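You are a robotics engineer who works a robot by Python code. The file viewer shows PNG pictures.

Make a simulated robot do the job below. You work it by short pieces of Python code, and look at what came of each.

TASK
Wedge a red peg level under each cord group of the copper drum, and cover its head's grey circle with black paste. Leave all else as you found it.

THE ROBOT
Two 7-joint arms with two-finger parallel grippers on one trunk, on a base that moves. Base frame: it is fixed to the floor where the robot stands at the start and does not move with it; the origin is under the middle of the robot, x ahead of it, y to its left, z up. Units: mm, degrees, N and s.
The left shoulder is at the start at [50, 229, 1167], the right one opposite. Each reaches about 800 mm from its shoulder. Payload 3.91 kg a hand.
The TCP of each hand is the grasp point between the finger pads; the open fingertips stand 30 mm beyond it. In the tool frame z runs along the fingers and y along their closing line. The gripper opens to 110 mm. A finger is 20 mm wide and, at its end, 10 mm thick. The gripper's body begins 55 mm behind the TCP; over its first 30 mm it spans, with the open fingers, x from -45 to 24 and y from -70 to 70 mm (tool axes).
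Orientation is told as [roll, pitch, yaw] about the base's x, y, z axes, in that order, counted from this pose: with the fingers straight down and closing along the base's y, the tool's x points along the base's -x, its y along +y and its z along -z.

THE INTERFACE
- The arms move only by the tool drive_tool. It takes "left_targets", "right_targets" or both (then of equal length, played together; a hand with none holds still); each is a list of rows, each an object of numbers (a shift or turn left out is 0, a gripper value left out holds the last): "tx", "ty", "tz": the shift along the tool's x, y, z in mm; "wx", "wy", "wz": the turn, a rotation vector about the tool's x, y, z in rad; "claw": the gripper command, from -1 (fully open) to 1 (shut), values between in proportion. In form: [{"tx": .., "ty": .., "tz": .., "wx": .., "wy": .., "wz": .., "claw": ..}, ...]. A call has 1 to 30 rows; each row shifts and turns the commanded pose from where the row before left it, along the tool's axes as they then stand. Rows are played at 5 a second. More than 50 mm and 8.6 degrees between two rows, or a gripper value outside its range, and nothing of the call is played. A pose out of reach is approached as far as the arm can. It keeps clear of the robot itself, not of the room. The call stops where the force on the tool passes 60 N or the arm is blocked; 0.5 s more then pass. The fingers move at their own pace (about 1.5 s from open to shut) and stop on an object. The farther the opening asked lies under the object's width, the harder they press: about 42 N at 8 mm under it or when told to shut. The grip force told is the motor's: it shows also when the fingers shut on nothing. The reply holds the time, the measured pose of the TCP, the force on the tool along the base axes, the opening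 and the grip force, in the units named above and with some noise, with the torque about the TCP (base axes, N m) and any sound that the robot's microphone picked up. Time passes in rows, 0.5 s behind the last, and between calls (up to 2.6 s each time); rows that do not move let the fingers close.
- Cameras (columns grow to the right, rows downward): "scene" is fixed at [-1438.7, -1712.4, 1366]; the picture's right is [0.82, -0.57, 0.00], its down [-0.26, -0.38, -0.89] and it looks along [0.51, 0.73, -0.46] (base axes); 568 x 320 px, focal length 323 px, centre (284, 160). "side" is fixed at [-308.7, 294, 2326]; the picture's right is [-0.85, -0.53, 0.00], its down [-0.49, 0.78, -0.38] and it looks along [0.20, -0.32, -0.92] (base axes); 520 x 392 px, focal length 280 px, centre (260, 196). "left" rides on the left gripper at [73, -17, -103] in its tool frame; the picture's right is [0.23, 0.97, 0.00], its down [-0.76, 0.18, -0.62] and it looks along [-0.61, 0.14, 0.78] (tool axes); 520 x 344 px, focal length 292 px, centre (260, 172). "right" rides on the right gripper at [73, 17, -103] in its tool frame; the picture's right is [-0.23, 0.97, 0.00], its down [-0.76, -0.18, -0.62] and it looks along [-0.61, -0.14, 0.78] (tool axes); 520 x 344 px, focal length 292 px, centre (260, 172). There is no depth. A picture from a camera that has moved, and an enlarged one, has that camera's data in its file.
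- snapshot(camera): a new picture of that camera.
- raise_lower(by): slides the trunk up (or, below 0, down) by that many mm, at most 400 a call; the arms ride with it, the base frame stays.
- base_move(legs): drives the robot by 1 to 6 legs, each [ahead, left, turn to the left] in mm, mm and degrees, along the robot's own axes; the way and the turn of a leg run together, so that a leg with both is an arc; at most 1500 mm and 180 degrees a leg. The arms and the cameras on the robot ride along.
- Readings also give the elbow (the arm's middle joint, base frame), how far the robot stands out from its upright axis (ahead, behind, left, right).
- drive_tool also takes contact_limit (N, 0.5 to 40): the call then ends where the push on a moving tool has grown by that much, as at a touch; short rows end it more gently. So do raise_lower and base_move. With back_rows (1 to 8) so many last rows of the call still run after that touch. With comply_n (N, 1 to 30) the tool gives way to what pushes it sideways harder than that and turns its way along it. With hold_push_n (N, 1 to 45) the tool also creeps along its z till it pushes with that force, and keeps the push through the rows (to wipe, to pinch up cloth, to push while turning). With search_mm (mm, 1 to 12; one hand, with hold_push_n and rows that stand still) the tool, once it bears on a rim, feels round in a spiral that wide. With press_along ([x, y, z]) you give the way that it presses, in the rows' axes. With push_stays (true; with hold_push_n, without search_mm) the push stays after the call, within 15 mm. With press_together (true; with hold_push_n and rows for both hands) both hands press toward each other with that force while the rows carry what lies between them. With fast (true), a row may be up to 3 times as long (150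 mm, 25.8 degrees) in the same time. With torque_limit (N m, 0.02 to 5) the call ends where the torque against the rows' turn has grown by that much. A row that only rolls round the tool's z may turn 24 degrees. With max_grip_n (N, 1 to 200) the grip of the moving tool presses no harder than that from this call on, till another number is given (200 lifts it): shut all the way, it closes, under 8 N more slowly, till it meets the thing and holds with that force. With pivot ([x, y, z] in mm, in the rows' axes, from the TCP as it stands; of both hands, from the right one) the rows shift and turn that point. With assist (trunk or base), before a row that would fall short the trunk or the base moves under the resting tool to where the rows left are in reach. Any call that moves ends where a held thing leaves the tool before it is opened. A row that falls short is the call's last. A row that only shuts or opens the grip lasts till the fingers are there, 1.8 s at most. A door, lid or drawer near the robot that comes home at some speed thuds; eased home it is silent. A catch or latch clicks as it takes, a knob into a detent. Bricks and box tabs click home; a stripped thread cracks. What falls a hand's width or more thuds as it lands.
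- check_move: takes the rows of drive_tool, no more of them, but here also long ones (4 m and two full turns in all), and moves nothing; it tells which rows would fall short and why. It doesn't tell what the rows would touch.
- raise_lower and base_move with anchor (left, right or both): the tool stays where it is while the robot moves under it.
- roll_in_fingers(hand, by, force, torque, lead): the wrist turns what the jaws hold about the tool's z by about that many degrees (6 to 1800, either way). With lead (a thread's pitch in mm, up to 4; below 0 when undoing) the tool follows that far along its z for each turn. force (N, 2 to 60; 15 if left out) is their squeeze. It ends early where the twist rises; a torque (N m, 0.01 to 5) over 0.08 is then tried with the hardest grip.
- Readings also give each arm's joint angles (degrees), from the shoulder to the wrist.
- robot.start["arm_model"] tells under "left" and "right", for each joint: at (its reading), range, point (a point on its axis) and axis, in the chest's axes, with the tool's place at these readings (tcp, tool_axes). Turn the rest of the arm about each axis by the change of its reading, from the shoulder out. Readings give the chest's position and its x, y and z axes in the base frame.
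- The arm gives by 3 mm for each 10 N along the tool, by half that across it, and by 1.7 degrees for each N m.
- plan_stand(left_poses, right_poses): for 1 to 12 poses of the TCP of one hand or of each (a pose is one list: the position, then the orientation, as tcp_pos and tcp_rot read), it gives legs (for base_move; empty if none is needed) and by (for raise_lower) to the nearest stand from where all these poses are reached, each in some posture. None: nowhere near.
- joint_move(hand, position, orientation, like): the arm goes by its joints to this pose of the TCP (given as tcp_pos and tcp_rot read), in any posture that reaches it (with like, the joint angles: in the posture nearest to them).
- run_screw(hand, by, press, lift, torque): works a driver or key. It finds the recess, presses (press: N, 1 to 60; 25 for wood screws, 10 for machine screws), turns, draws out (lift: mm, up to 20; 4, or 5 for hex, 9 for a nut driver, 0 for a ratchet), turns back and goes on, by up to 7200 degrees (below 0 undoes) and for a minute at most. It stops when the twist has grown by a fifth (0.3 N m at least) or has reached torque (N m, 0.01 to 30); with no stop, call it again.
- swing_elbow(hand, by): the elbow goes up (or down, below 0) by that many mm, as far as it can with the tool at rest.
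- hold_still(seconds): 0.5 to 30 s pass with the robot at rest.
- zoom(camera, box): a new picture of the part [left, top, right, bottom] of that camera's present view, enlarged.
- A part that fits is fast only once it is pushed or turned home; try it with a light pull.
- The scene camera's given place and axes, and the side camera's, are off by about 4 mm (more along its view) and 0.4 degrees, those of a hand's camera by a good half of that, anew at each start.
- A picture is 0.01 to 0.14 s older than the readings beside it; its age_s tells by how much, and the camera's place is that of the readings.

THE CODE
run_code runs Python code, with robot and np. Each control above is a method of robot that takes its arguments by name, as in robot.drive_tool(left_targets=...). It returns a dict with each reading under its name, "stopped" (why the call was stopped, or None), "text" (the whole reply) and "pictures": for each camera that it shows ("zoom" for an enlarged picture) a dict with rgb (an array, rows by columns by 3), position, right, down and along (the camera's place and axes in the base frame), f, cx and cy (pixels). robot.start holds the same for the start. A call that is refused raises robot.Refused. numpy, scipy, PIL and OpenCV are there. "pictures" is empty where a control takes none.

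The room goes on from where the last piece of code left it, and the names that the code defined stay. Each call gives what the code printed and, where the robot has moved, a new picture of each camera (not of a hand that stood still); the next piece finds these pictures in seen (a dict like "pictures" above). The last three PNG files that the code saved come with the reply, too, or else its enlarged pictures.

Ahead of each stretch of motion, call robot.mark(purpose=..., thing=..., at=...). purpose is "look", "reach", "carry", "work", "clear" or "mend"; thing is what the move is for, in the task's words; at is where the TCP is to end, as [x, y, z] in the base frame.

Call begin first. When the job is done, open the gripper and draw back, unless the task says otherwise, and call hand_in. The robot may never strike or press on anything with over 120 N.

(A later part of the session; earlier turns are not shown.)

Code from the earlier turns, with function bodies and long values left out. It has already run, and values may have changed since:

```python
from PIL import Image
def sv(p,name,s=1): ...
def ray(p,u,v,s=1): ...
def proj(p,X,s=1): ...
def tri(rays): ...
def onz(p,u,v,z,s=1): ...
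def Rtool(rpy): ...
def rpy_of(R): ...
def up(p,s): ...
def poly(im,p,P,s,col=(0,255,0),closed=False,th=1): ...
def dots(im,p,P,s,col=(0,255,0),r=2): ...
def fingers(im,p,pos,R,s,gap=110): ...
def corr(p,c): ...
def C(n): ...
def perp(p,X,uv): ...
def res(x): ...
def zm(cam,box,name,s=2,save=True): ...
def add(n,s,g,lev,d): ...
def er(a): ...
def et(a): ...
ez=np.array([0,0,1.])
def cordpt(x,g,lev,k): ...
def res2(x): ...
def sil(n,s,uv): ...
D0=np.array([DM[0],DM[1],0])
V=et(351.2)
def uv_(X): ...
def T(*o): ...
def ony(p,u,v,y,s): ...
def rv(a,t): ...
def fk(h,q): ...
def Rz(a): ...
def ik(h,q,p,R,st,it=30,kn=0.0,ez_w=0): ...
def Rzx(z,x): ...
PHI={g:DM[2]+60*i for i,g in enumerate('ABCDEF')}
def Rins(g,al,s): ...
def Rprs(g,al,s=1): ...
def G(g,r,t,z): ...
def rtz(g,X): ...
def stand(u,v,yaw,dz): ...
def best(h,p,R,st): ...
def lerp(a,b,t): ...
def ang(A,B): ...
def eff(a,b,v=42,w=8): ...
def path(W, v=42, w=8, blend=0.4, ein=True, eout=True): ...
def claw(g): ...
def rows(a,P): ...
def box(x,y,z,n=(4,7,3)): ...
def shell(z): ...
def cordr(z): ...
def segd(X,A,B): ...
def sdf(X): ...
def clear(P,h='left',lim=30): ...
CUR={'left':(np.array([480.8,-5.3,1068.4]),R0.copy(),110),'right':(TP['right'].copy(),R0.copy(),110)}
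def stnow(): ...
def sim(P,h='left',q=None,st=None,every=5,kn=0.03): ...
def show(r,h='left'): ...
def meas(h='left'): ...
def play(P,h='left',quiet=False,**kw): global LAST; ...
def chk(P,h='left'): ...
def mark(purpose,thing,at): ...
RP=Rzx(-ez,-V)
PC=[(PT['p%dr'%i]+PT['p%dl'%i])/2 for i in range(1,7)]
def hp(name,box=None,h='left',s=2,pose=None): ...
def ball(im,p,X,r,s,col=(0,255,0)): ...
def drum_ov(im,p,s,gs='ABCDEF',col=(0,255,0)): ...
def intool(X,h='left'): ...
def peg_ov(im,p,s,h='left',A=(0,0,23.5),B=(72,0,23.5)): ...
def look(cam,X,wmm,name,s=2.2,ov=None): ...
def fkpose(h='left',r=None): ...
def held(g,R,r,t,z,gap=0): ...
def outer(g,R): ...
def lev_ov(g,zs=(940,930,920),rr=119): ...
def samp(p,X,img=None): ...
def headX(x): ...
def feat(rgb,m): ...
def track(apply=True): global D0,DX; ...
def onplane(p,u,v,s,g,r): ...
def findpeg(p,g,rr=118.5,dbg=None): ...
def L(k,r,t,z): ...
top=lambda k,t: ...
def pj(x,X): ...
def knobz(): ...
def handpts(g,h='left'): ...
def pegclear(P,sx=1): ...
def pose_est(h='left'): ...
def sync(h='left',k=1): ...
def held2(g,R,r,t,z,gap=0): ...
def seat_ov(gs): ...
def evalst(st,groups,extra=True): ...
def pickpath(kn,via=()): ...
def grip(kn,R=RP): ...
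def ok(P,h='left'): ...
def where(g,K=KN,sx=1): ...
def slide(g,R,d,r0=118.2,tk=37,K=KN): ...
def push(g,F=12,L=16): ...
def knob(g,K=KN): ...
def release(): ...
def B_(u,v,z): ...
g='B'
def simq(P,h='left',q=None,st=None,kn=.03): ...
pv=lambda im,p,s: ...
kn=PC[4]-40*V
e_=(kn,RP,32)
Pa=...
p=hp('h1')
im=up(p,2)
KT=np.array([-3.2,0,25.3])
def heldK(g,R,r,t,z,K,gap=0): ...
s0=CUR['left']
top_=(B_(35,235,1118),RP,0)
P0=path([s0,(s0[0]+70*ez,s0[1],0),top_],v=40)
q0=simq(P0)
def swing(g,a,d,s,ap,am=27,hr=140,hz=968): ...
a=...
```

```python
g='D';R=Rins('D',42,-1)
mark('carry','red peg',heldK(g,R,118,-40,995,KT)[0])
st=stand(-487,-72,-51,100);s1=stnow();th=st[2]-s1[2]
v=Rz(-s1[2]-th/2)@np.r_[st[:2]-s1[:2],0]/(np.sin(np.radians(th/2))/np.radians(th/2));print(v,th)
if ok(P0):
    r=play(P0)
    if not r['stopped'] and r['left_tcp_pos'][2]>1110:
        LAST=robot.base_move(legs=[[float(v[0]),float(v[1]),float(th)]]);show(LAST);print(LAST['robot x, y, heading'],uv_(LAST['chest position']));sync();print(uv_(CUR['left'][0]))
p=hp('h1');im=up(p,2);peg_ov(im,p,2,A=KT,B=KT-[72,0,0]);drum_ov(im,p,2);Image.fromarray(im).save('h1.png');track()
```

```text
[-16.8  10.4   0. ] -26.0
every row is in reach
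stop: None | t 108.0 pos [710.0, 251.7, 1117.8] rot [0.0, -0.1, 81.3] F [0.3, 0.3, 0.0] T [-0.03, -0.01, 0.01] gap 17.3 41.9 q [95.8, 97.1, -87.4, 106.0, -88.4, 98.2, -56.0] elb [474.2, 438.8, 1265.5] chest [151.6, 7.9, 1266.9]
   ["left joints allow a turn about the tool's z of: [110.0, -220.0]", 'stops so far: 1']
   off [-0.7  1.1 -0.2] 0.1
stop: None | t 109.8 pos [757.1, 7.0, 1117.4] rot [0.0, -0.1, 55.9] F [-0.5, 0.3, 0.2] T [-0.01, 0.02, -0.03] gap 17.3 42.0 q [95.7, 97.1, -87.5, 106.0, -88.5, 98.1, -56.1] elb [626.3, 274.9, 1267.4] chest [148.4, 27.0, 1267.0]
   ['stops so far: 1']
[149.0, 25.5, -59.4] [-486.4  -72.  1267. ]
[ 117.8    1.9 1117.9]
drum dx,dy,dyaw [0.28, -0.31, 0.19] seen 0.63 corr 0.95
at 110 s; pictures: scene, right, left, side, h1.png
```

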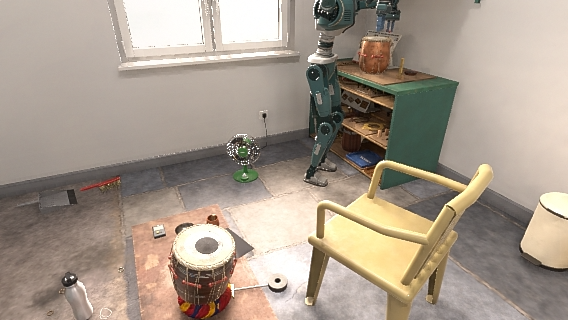

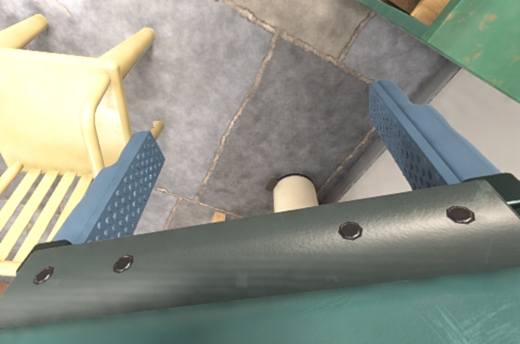

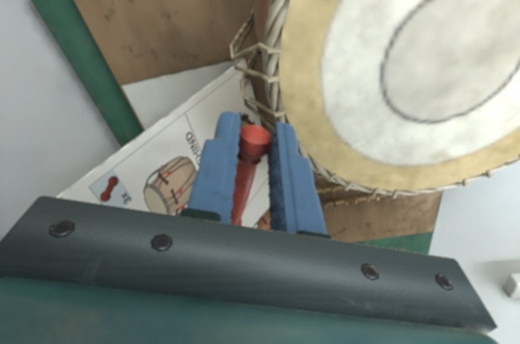

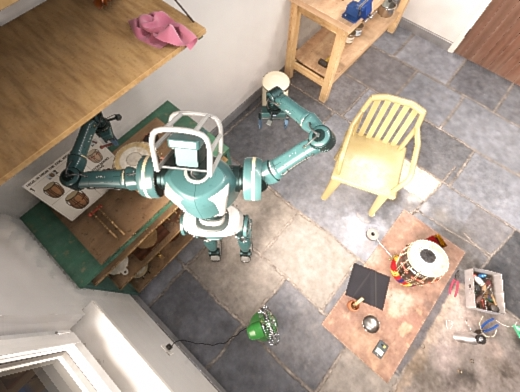

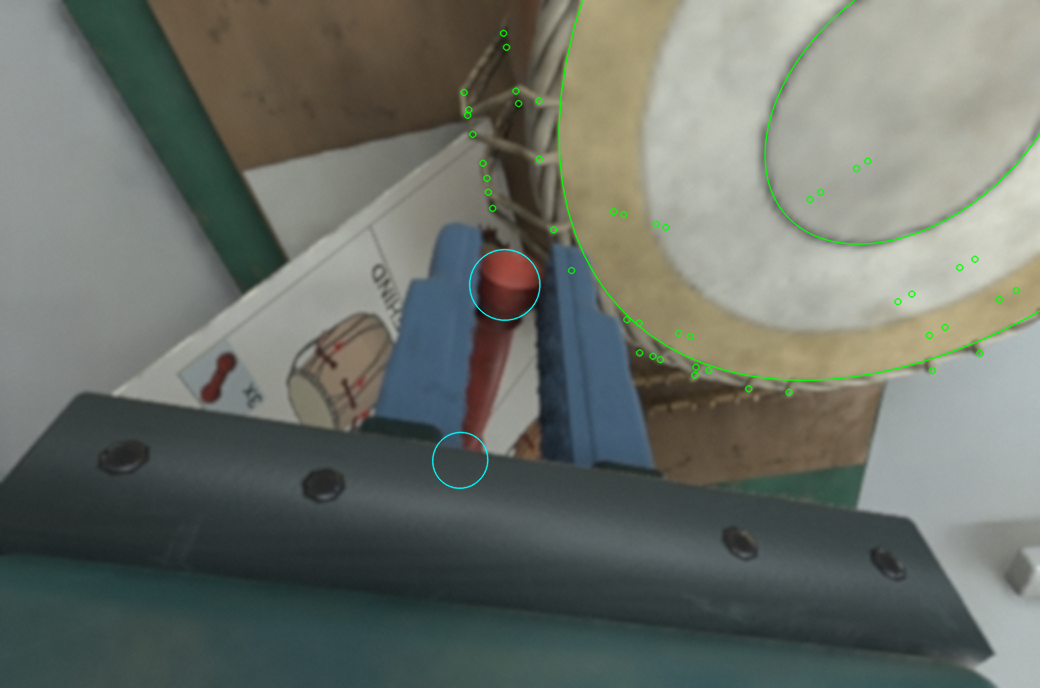

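```python
c1=CUR['left'];R=Rins('D',42,-1);R2=Rins('D',50,-1);pre=heldK('D',R,118,-112,995,KT)
P1=path([c1,heldK('D',lerp(c1,pre,.55)[1],130,-128,1090,KT),pre],v=36);print(clear(P1),pegclear(P1,-1))
P2=path([pre,heldK('D',R,118,-40,995,KT)+(.1,),heldK('D',R2,121,-40,948,KT)],v=25)
P3=swing('D',P2[-1],-1,-1,34);P3+=path([P3[-1],held('D',Rprs('D',37),119,0,936,108),held('D',Rprs('D',37),119,0,920,88)],v=25)
if ok(P1+P2) and ok(P1+P2+P3):
    r=play(P1);where(g,KT,-1)
pv=lambda im,p,s:(peg_ov(im,p,s,A=KT,B=KT-[72,0,0]),drum_ov(im,p,s,'CD'))
p=hp('h1');im=up(p,2);pv(im,p,2);Image.fromarray(im).save('h1.png')
look('scene',G(g,118,-60,1000),260,'sv',ov=pv);look('side',G(g,118,-60,1000),260,'ov',ov=pv)
```

```text
{('fing', 'cord'): (18.7, 8)} {'shell': (12.2, 8), 'cord': (15.4, 6)}
every row is in reach
every row is in reach
stop: None | t 112.1 pos [754.5, -109.8, 1014.3] rot [41.7, 0.4, 81.1] F [-0.6, -0.8, -0.1] T [0.03, 0.02, -0.04] gap 17.3 41.9 q [76.2, 59.0, -89.6, 50.4, -60.3, 108.0, -47.3] elb [679.1, 82.1, 1225.2] chest [148.2, 27.0, 1267.0]
   ["left joints allow a turn about the tool's z of: [120.0, -220.0]", 'stops so far: 1']
   off [-1.7  0.6  0.5] 0.6
   knob [ 116.4 -111.3  995.4] far [116.6 -39.3 995. ] F(r,t,z) [-0.5 -0.9 -0.1]
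at 112 s; pictures: scene, left, side, h1.png, sv.png, ov.png
```

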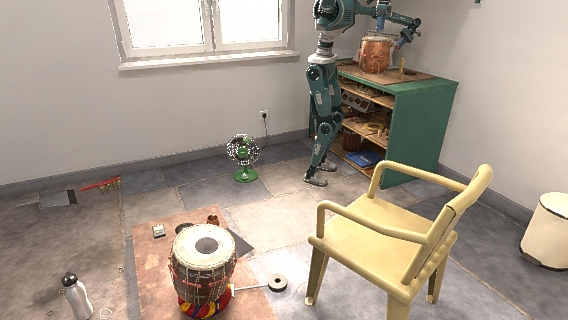

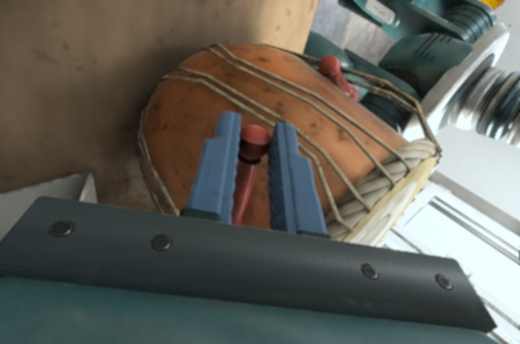

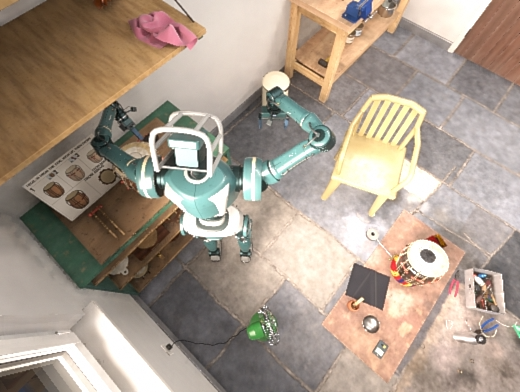

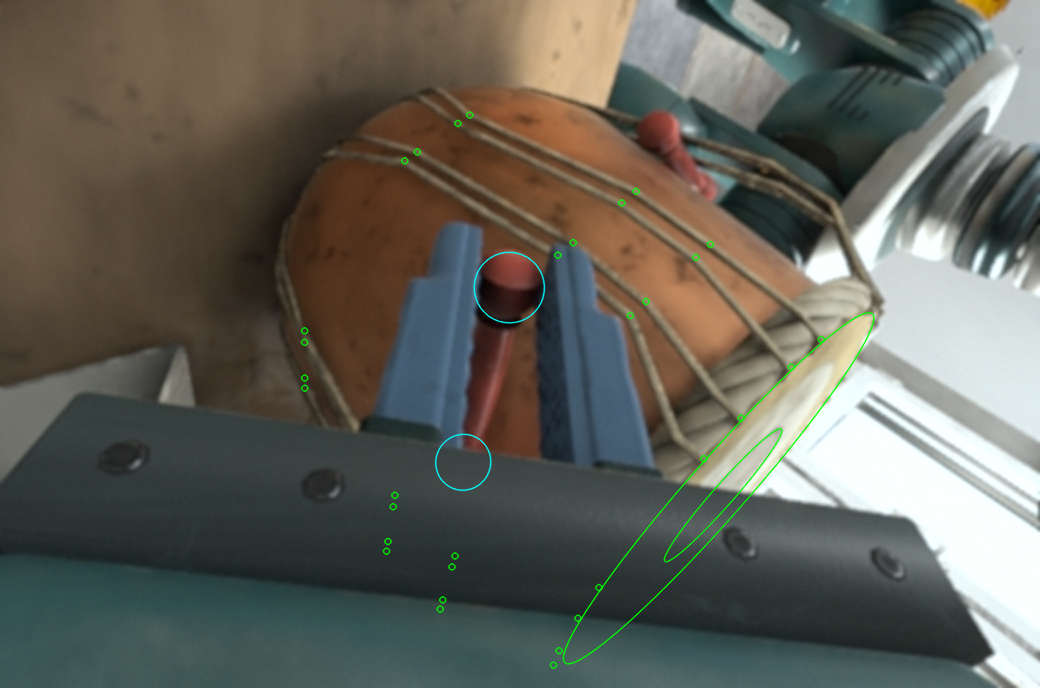

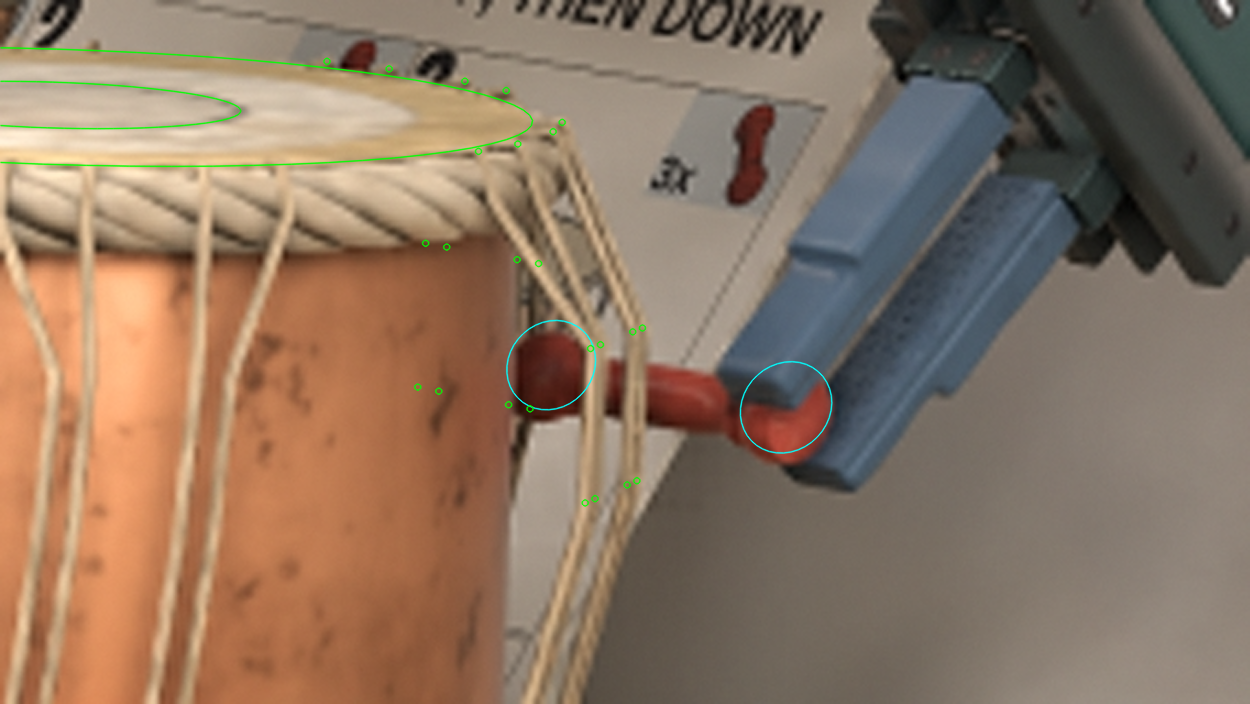

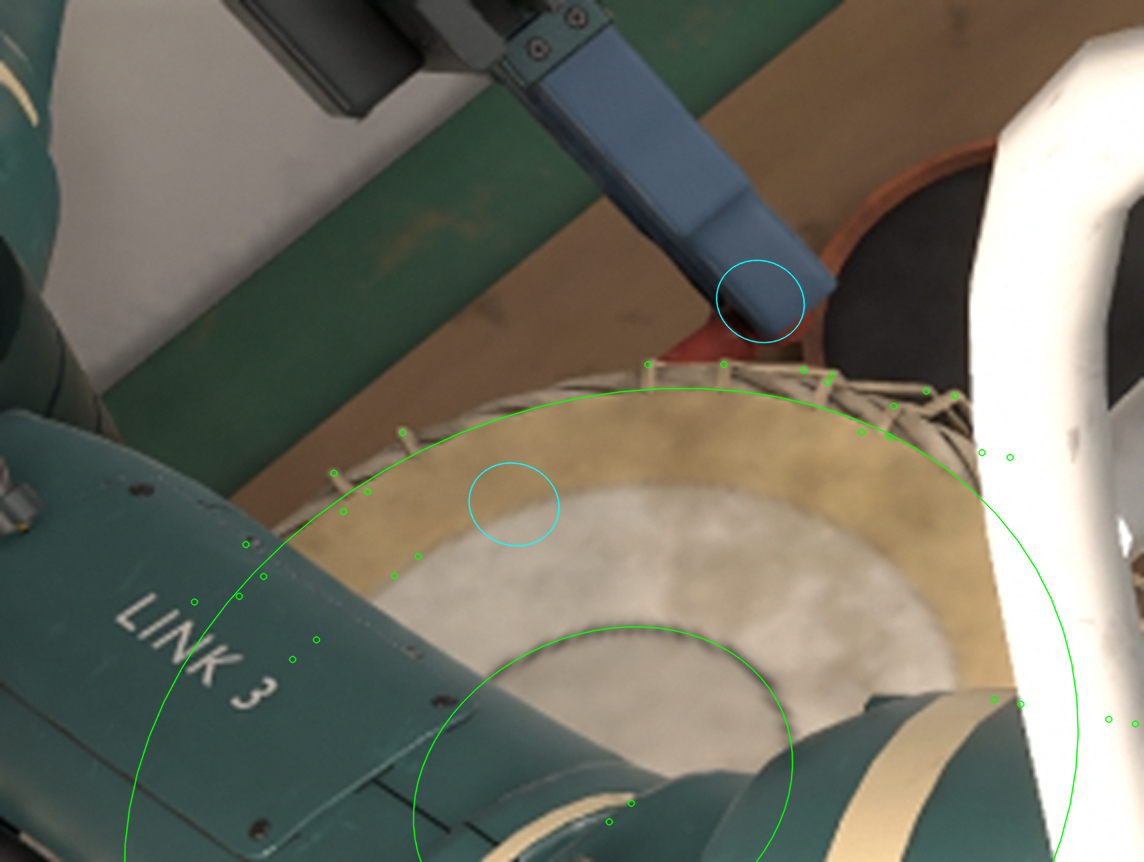

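```python
def slide2(g,R,R2,K,r0=118.5,zend=946):
    sync();mark('work','red peg',heldK(g,R2,121,-40,zend,K)[0])
    P=path([CUR['left'],heldK(g,R,r0,-100,996,K),heldK(g,R,r0,-40,996,K)+(.12,),heldK(g,lerp((D0,R,0),(D0,R2,0),.7)[1],r0+3.3,-40,962,K),heldK(g,R2,r0+2.2,-40,zend,K)],v=5.2,ein=False,eout=False)
    print(len(P),clear(P));assert len(P)<=30 and ok(P)
    return play(P,contact_limit=4)
r=slide2(g,R,R2,KT,118.6,945);where(g,KT,-1);track()
p=hp('h1');im=up(p,2);pv(im,p,2);Image.fromarray(im).save('h1.png');look('scene',G(g,118,-60,960),260,'sv',ov=pv)
```

```text
24 {('fing', 'cord'): (7.2, 14), ('fing', 'shell'): (0.9, 23), ('body', 'cord'): (27.4, 23)}
every row is in reach
stop: None | t 117.4 pos [772.6, -41.8, 961.8] rot [50.2, -0.3, 81.5] F [-0.3, -0.4, -0.1] T [-0.01, 0.01, 0.03] gap 17.3 42.1 q [68.0, 55.4, -94.3, 31.4, -56.5, 113.9, -65.0] elb [671.7, 73.7, 1193.4] chest [148.1, 27.1, 1266.6]
   ["left joints allow a turn about the tool's z of: [100.0, -240.0]", 'stops so far: 1']
   off [ 0.4 -1.7  0.5] 0.4
   knob [120.8 -41.2 945.8] far [120.6  30.8 946.2] F(r,t,z) [-0.2 -0.4 -0.1]
drum dx,dy,dyaw [0.33, -0.25, 0.16] seen 0.38 corr 0.56
at 117 s; pictures: scene, left, side, h1.png, sv.png
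```

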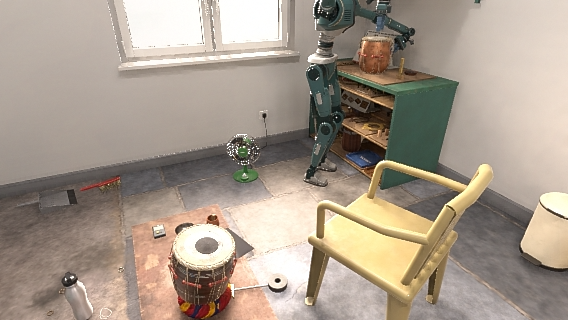

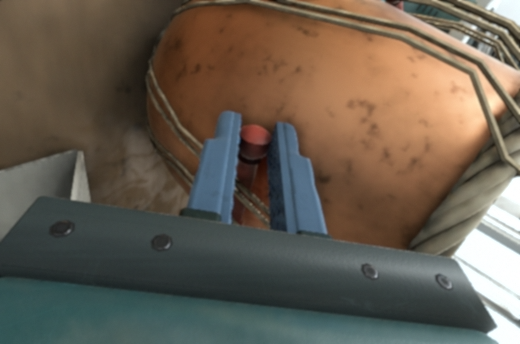

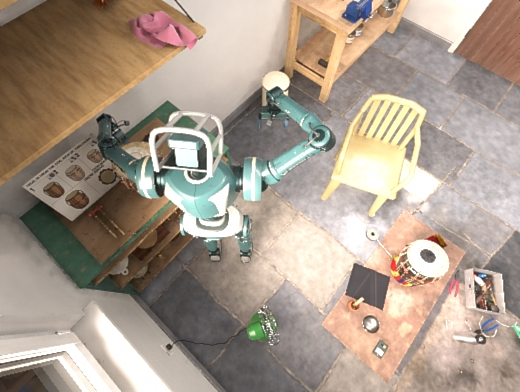

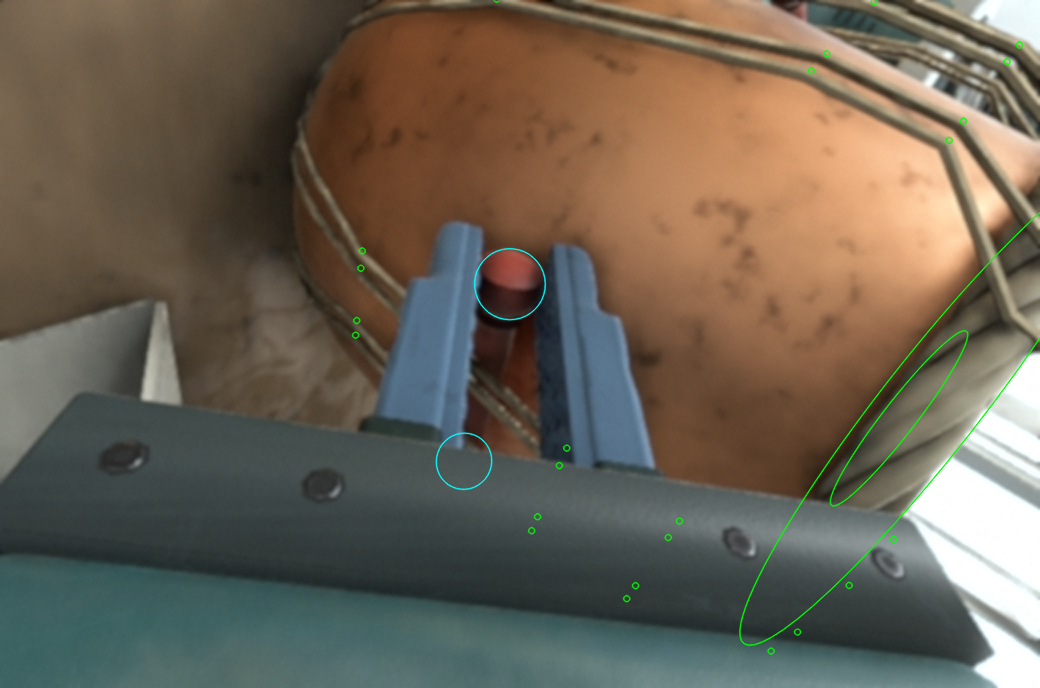

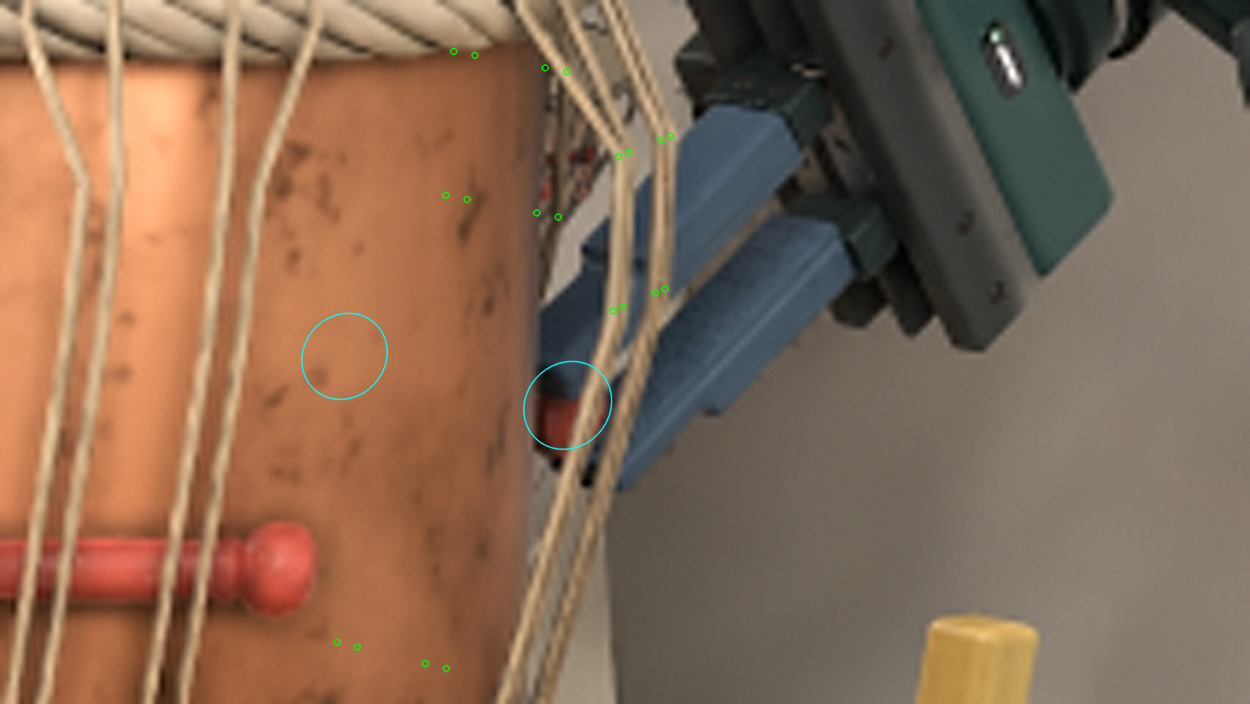

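```python
sync();c=CUR['left'];o=outer(g,c[1]);mark('reach','red peg',held(g,Rprs(g,37),119,0,935)[0])
a=(c[0]+2*o+0.3*er(PHI[g]),c[1],23)
P=[a,a,a]+swing(g,a,-1,-1,34);print(clear(P[:4]),clear(P[4:]))
if ok(P):
    r=play(P);where(g,np.array([0,0,23.5]))
track();findpeg(hp('h1'),g,119,dbg='fp');look('scene',G(g,160,0,1000),400,'sv',ov=lambda im,p,s:drum_ov(im,p,s,'BC'))
```

```text
{('fing', 'shell'): (1.2, 2), ('fing', 'cord'): (13.0, 2), ('body', 'cord'): (28.5, 2)} {('fing', 'shell'): (20.5, 0), ('fing', 'cord'): (16.2, 2), ('cam', 'sheet'): (7.9, 14)}
every row is in reach
stop: None | t 121.6 pos [791.5, -1.5, 987.1] rot [0.0, -34.1, 171.4] F [0.7, 0.1, -0.6] T [-0.03, 0.05, -0.01] gap 106.3 0.1 q [79.7, 73.3, -101.7, 57.7, -62.3, 99.2, 32.0] elb [674.5, 163.7, 1242.7] chest [149.2, 26.5, 1266.1]
   ["left joints allow a turn about the tool's z of: [200.0, -140.0]", 'stops so far: 1']
   off [ 0.3 -0.2 -0.4] 0.1
   knob [141.1  -1.5 967.7] far [200.8  -1.4 927.4] F(r,t,z) [ 0.7  0.2 -0.6]
drum dx,dy,dyaw [0.27, -0.3, 0.21] seen 0.47 corr 0.96
peg D knobs(t,z,r) [-40.8 938.2   6.7] [ 31.1 933.2   7.6] mid [ -4.9 935.7] tilt -4.0
at 122 s; pictures: scene, left, side, h1.png, fp.png, sv.png
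```

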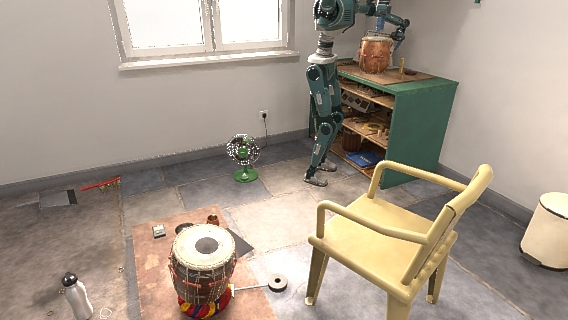

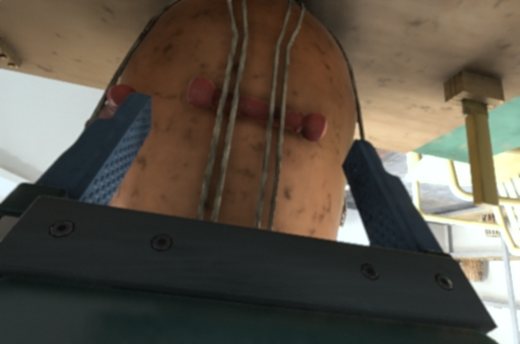

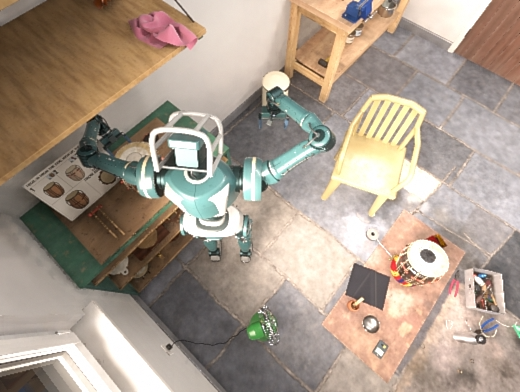

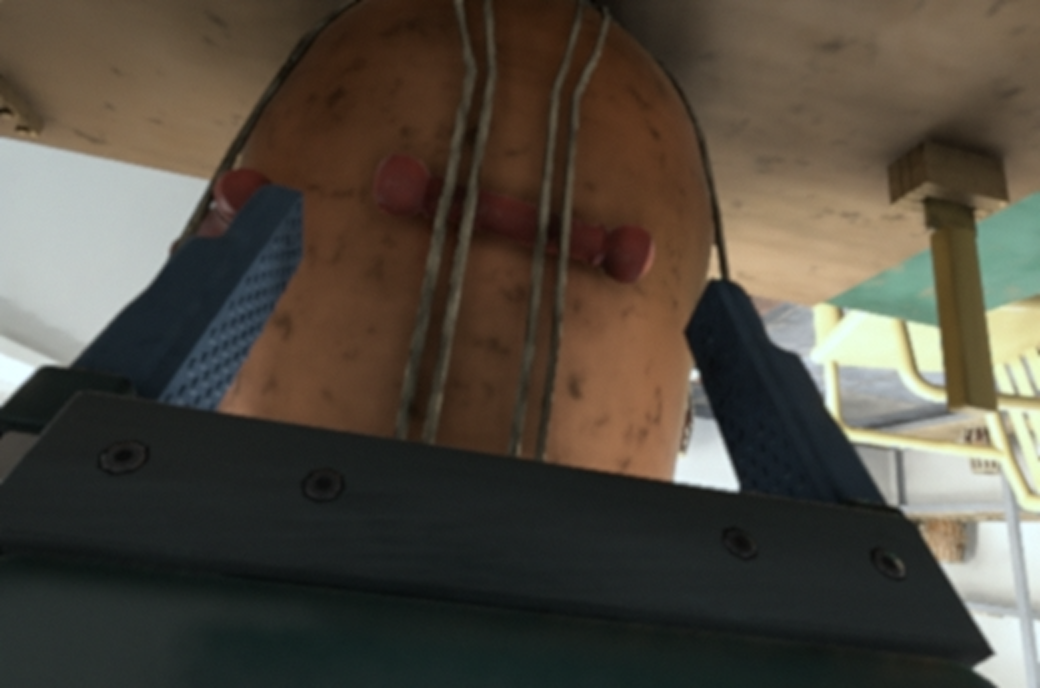

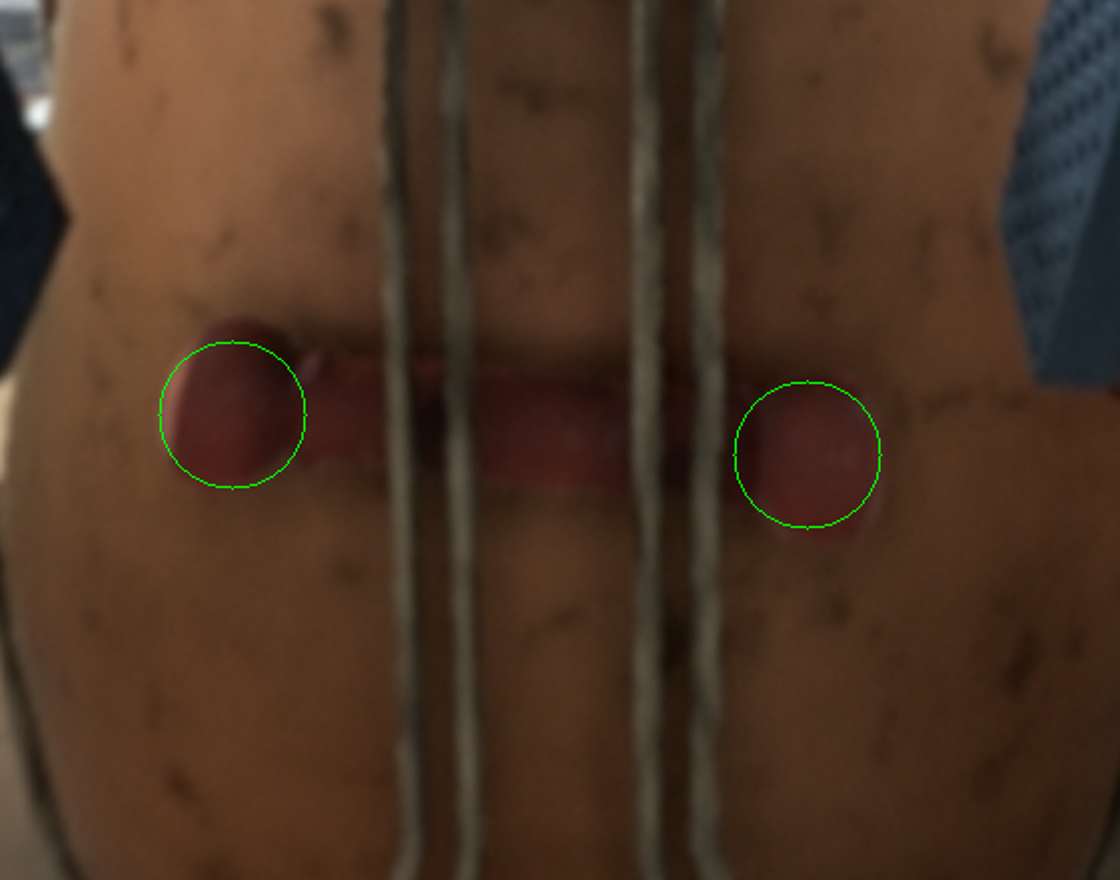

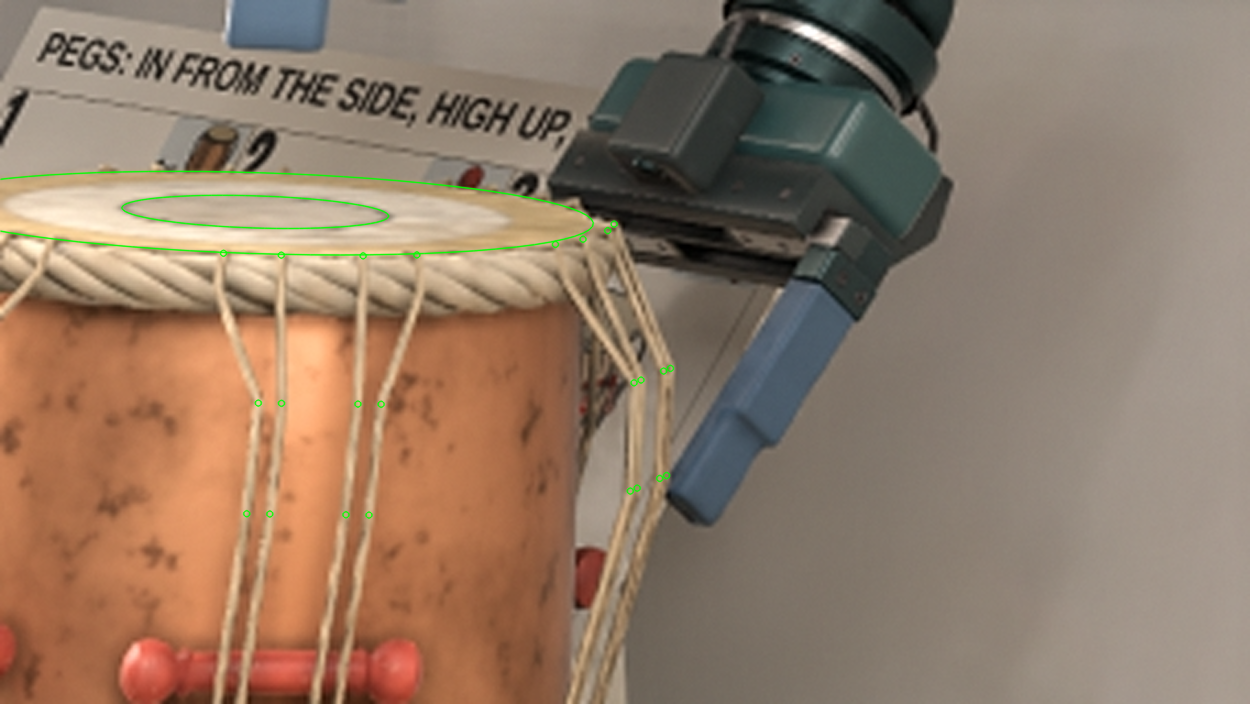

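```python
K0=np.array([0,0,23.5]);sync();Rq=Rprs(g,38)
P=path([CUR['left'],held(g,Rq,119,-2,935,108)],v=18);P+=[held(g,Rq,119,-0.5,935,0)]
print(clear(P[:-1]+[(P[-1][0],P[-1][1],87)]))
if ok(P):
    r=play(P);where(g,K0)
track();findpeg(hp('h1'),g,119,dbg='fp')
```

```text
{('fing', 'shell'): (3.6, 5), ('cam', 'sheet'): (5.9, 5), ('body', 'shell'): (25.4, 4), ('body', 'cord'): (11.3, 5), ('wrist', 'sheet'): (23.2, 5), ('fing', 'cord'): (23.5, 5)}
every row is in reach
stop: None | t 123.7 pos [770.6, 3.6, 955.2] rot [0.2, -38.1, 171.4] F [0.0, 0.1, 0.3] T [0.02, 0.02, -0.01] gap 87.3 41.4 q [74.1, 72.3, -102.4, 57.8, -58.4, 96.7, 30.5] elb [675.0, 157.9, 1231.8] chest [149.3, 26.4, 1266.1]
   ["left joints allow a turn about the tool's z of: [200.0, -140.0]", 'stops so far: 1']
   off [-1.4  0.4  1.7] 0.3
   knob [118.5   0.2 936.3] far [175.2   0.2 891.9] F(r,t,z) [-0.   0.1  0.3]
drum dx,dy,dyaw [0.27, -0.3, 0.21] seen 0.47 corr 0.96
peg D knobs(t,z,r) [-36.8 936.5   5.3] [ 37.7 933.2   6.4] mid [  0.4 934.8] tilt -2.6
at 124 s; pictures: scene, left, side, h1.png, fp.png
```

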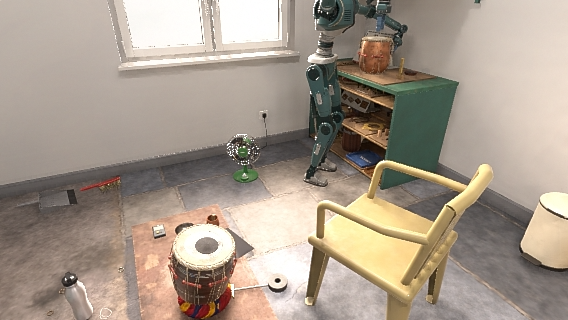

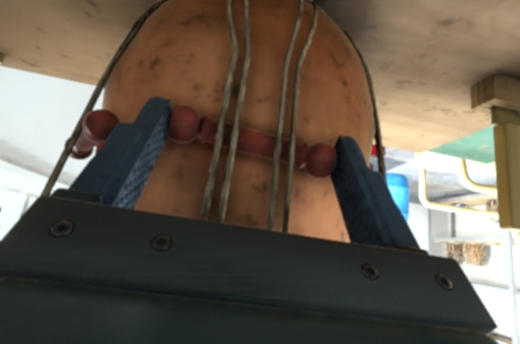

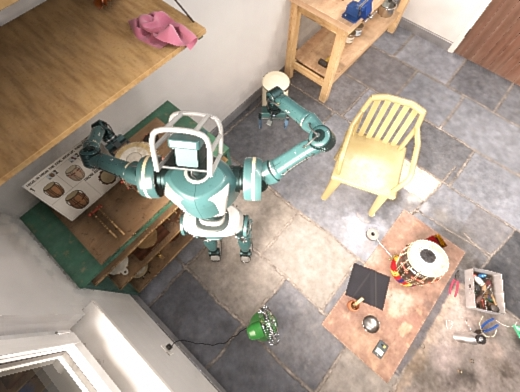

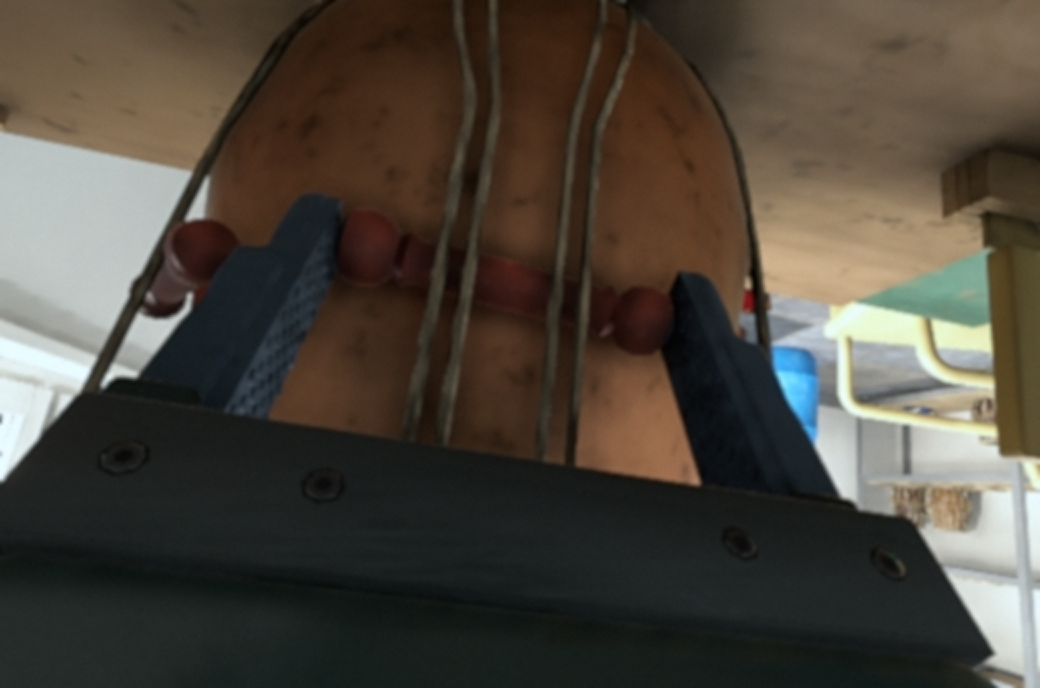

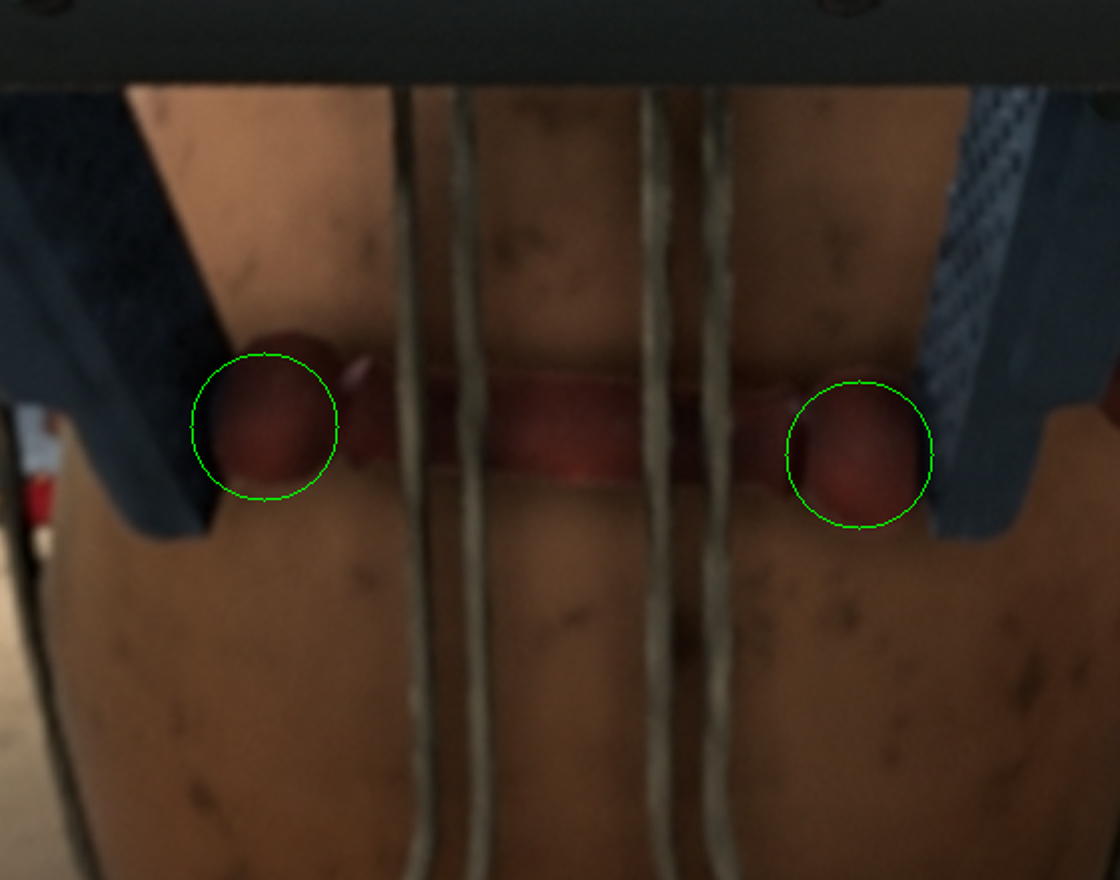

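```python
def level_push(g,deg,F=18):
    sync(k=.7);c=CUR['left'];pc=G(g,119,0,936);dR=rv(er(PHI[g]),np.radians(deg))
    a=(pc+dR@(c[0]-pc)+0.5*ez,dR@c[1],0);b=(a[0]-20*ez+0.8*er(PHI[g]),a[1],0)
    mark('work','red peg',a[0]-3*ez)
    P=([lerp(c,a,t) for t in(1/3,2/3,1)] if abs(deg)>.8 else [])+path([a,b],v=2,ein=False,eout=False);assert ok(P)
    return play(P,contact_limit=F)
r=level_push(g,4.0);where(g,K0);track();findpeg(hp('h1'),g,119,dbg='fp')
im=np.array(Image.open('fp.png')).astype(float);Image.fromarray((255*(im/255)**.6).astype(np.uint8)).save('fp.png')
```

```text
every row is in reach
stop: stopped in row 11 (left hand): the force on the tool changed by as much as was asked; the commanded pose now lies on the row's line, as far along as the tool got | t 126.4 pos [772.0, 2.4, 950.1] rot [-5.2, -38.8, 174.9] F [-3.1, 0.9, 2.8] T [-0.01, 0.08, -0.04] gap 87.3 41.7 q [73.6, 69.6, -102.8, 55.2, -59.7, 98.6, 32.7] elb [676.9, 146.5, 1225.3] chest [146.9, 25.8, 1265.0]
   ["left joints allow a turn about the tool's z of: [200.0, -140.0]", 'stops so far: 1', "stopped in row 11 (left hand): the force on the tool changed by as much as was asked; the commanded pose now lies on the row's line, as far along as the tool got"]
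   off [-0.4  0.  15.2] 0.9
   knob [118.2  -0.9 931.3] far [174.2   2.5 886.2] F(r,t,z) [-3.2  0.4  2.8]
drum dx,dy,dyaw [0.28, -0.3, 0.19] seen 0.45 corr 0.95
peg D knobs(t,z,r) [-37.9 930.8   5.8] [ 34.5 931.8   6.6] mid [ -1.7 931.3] tilt 0.8
at 126 s; pictures: scene, left, side, h1.png, fp.png
```

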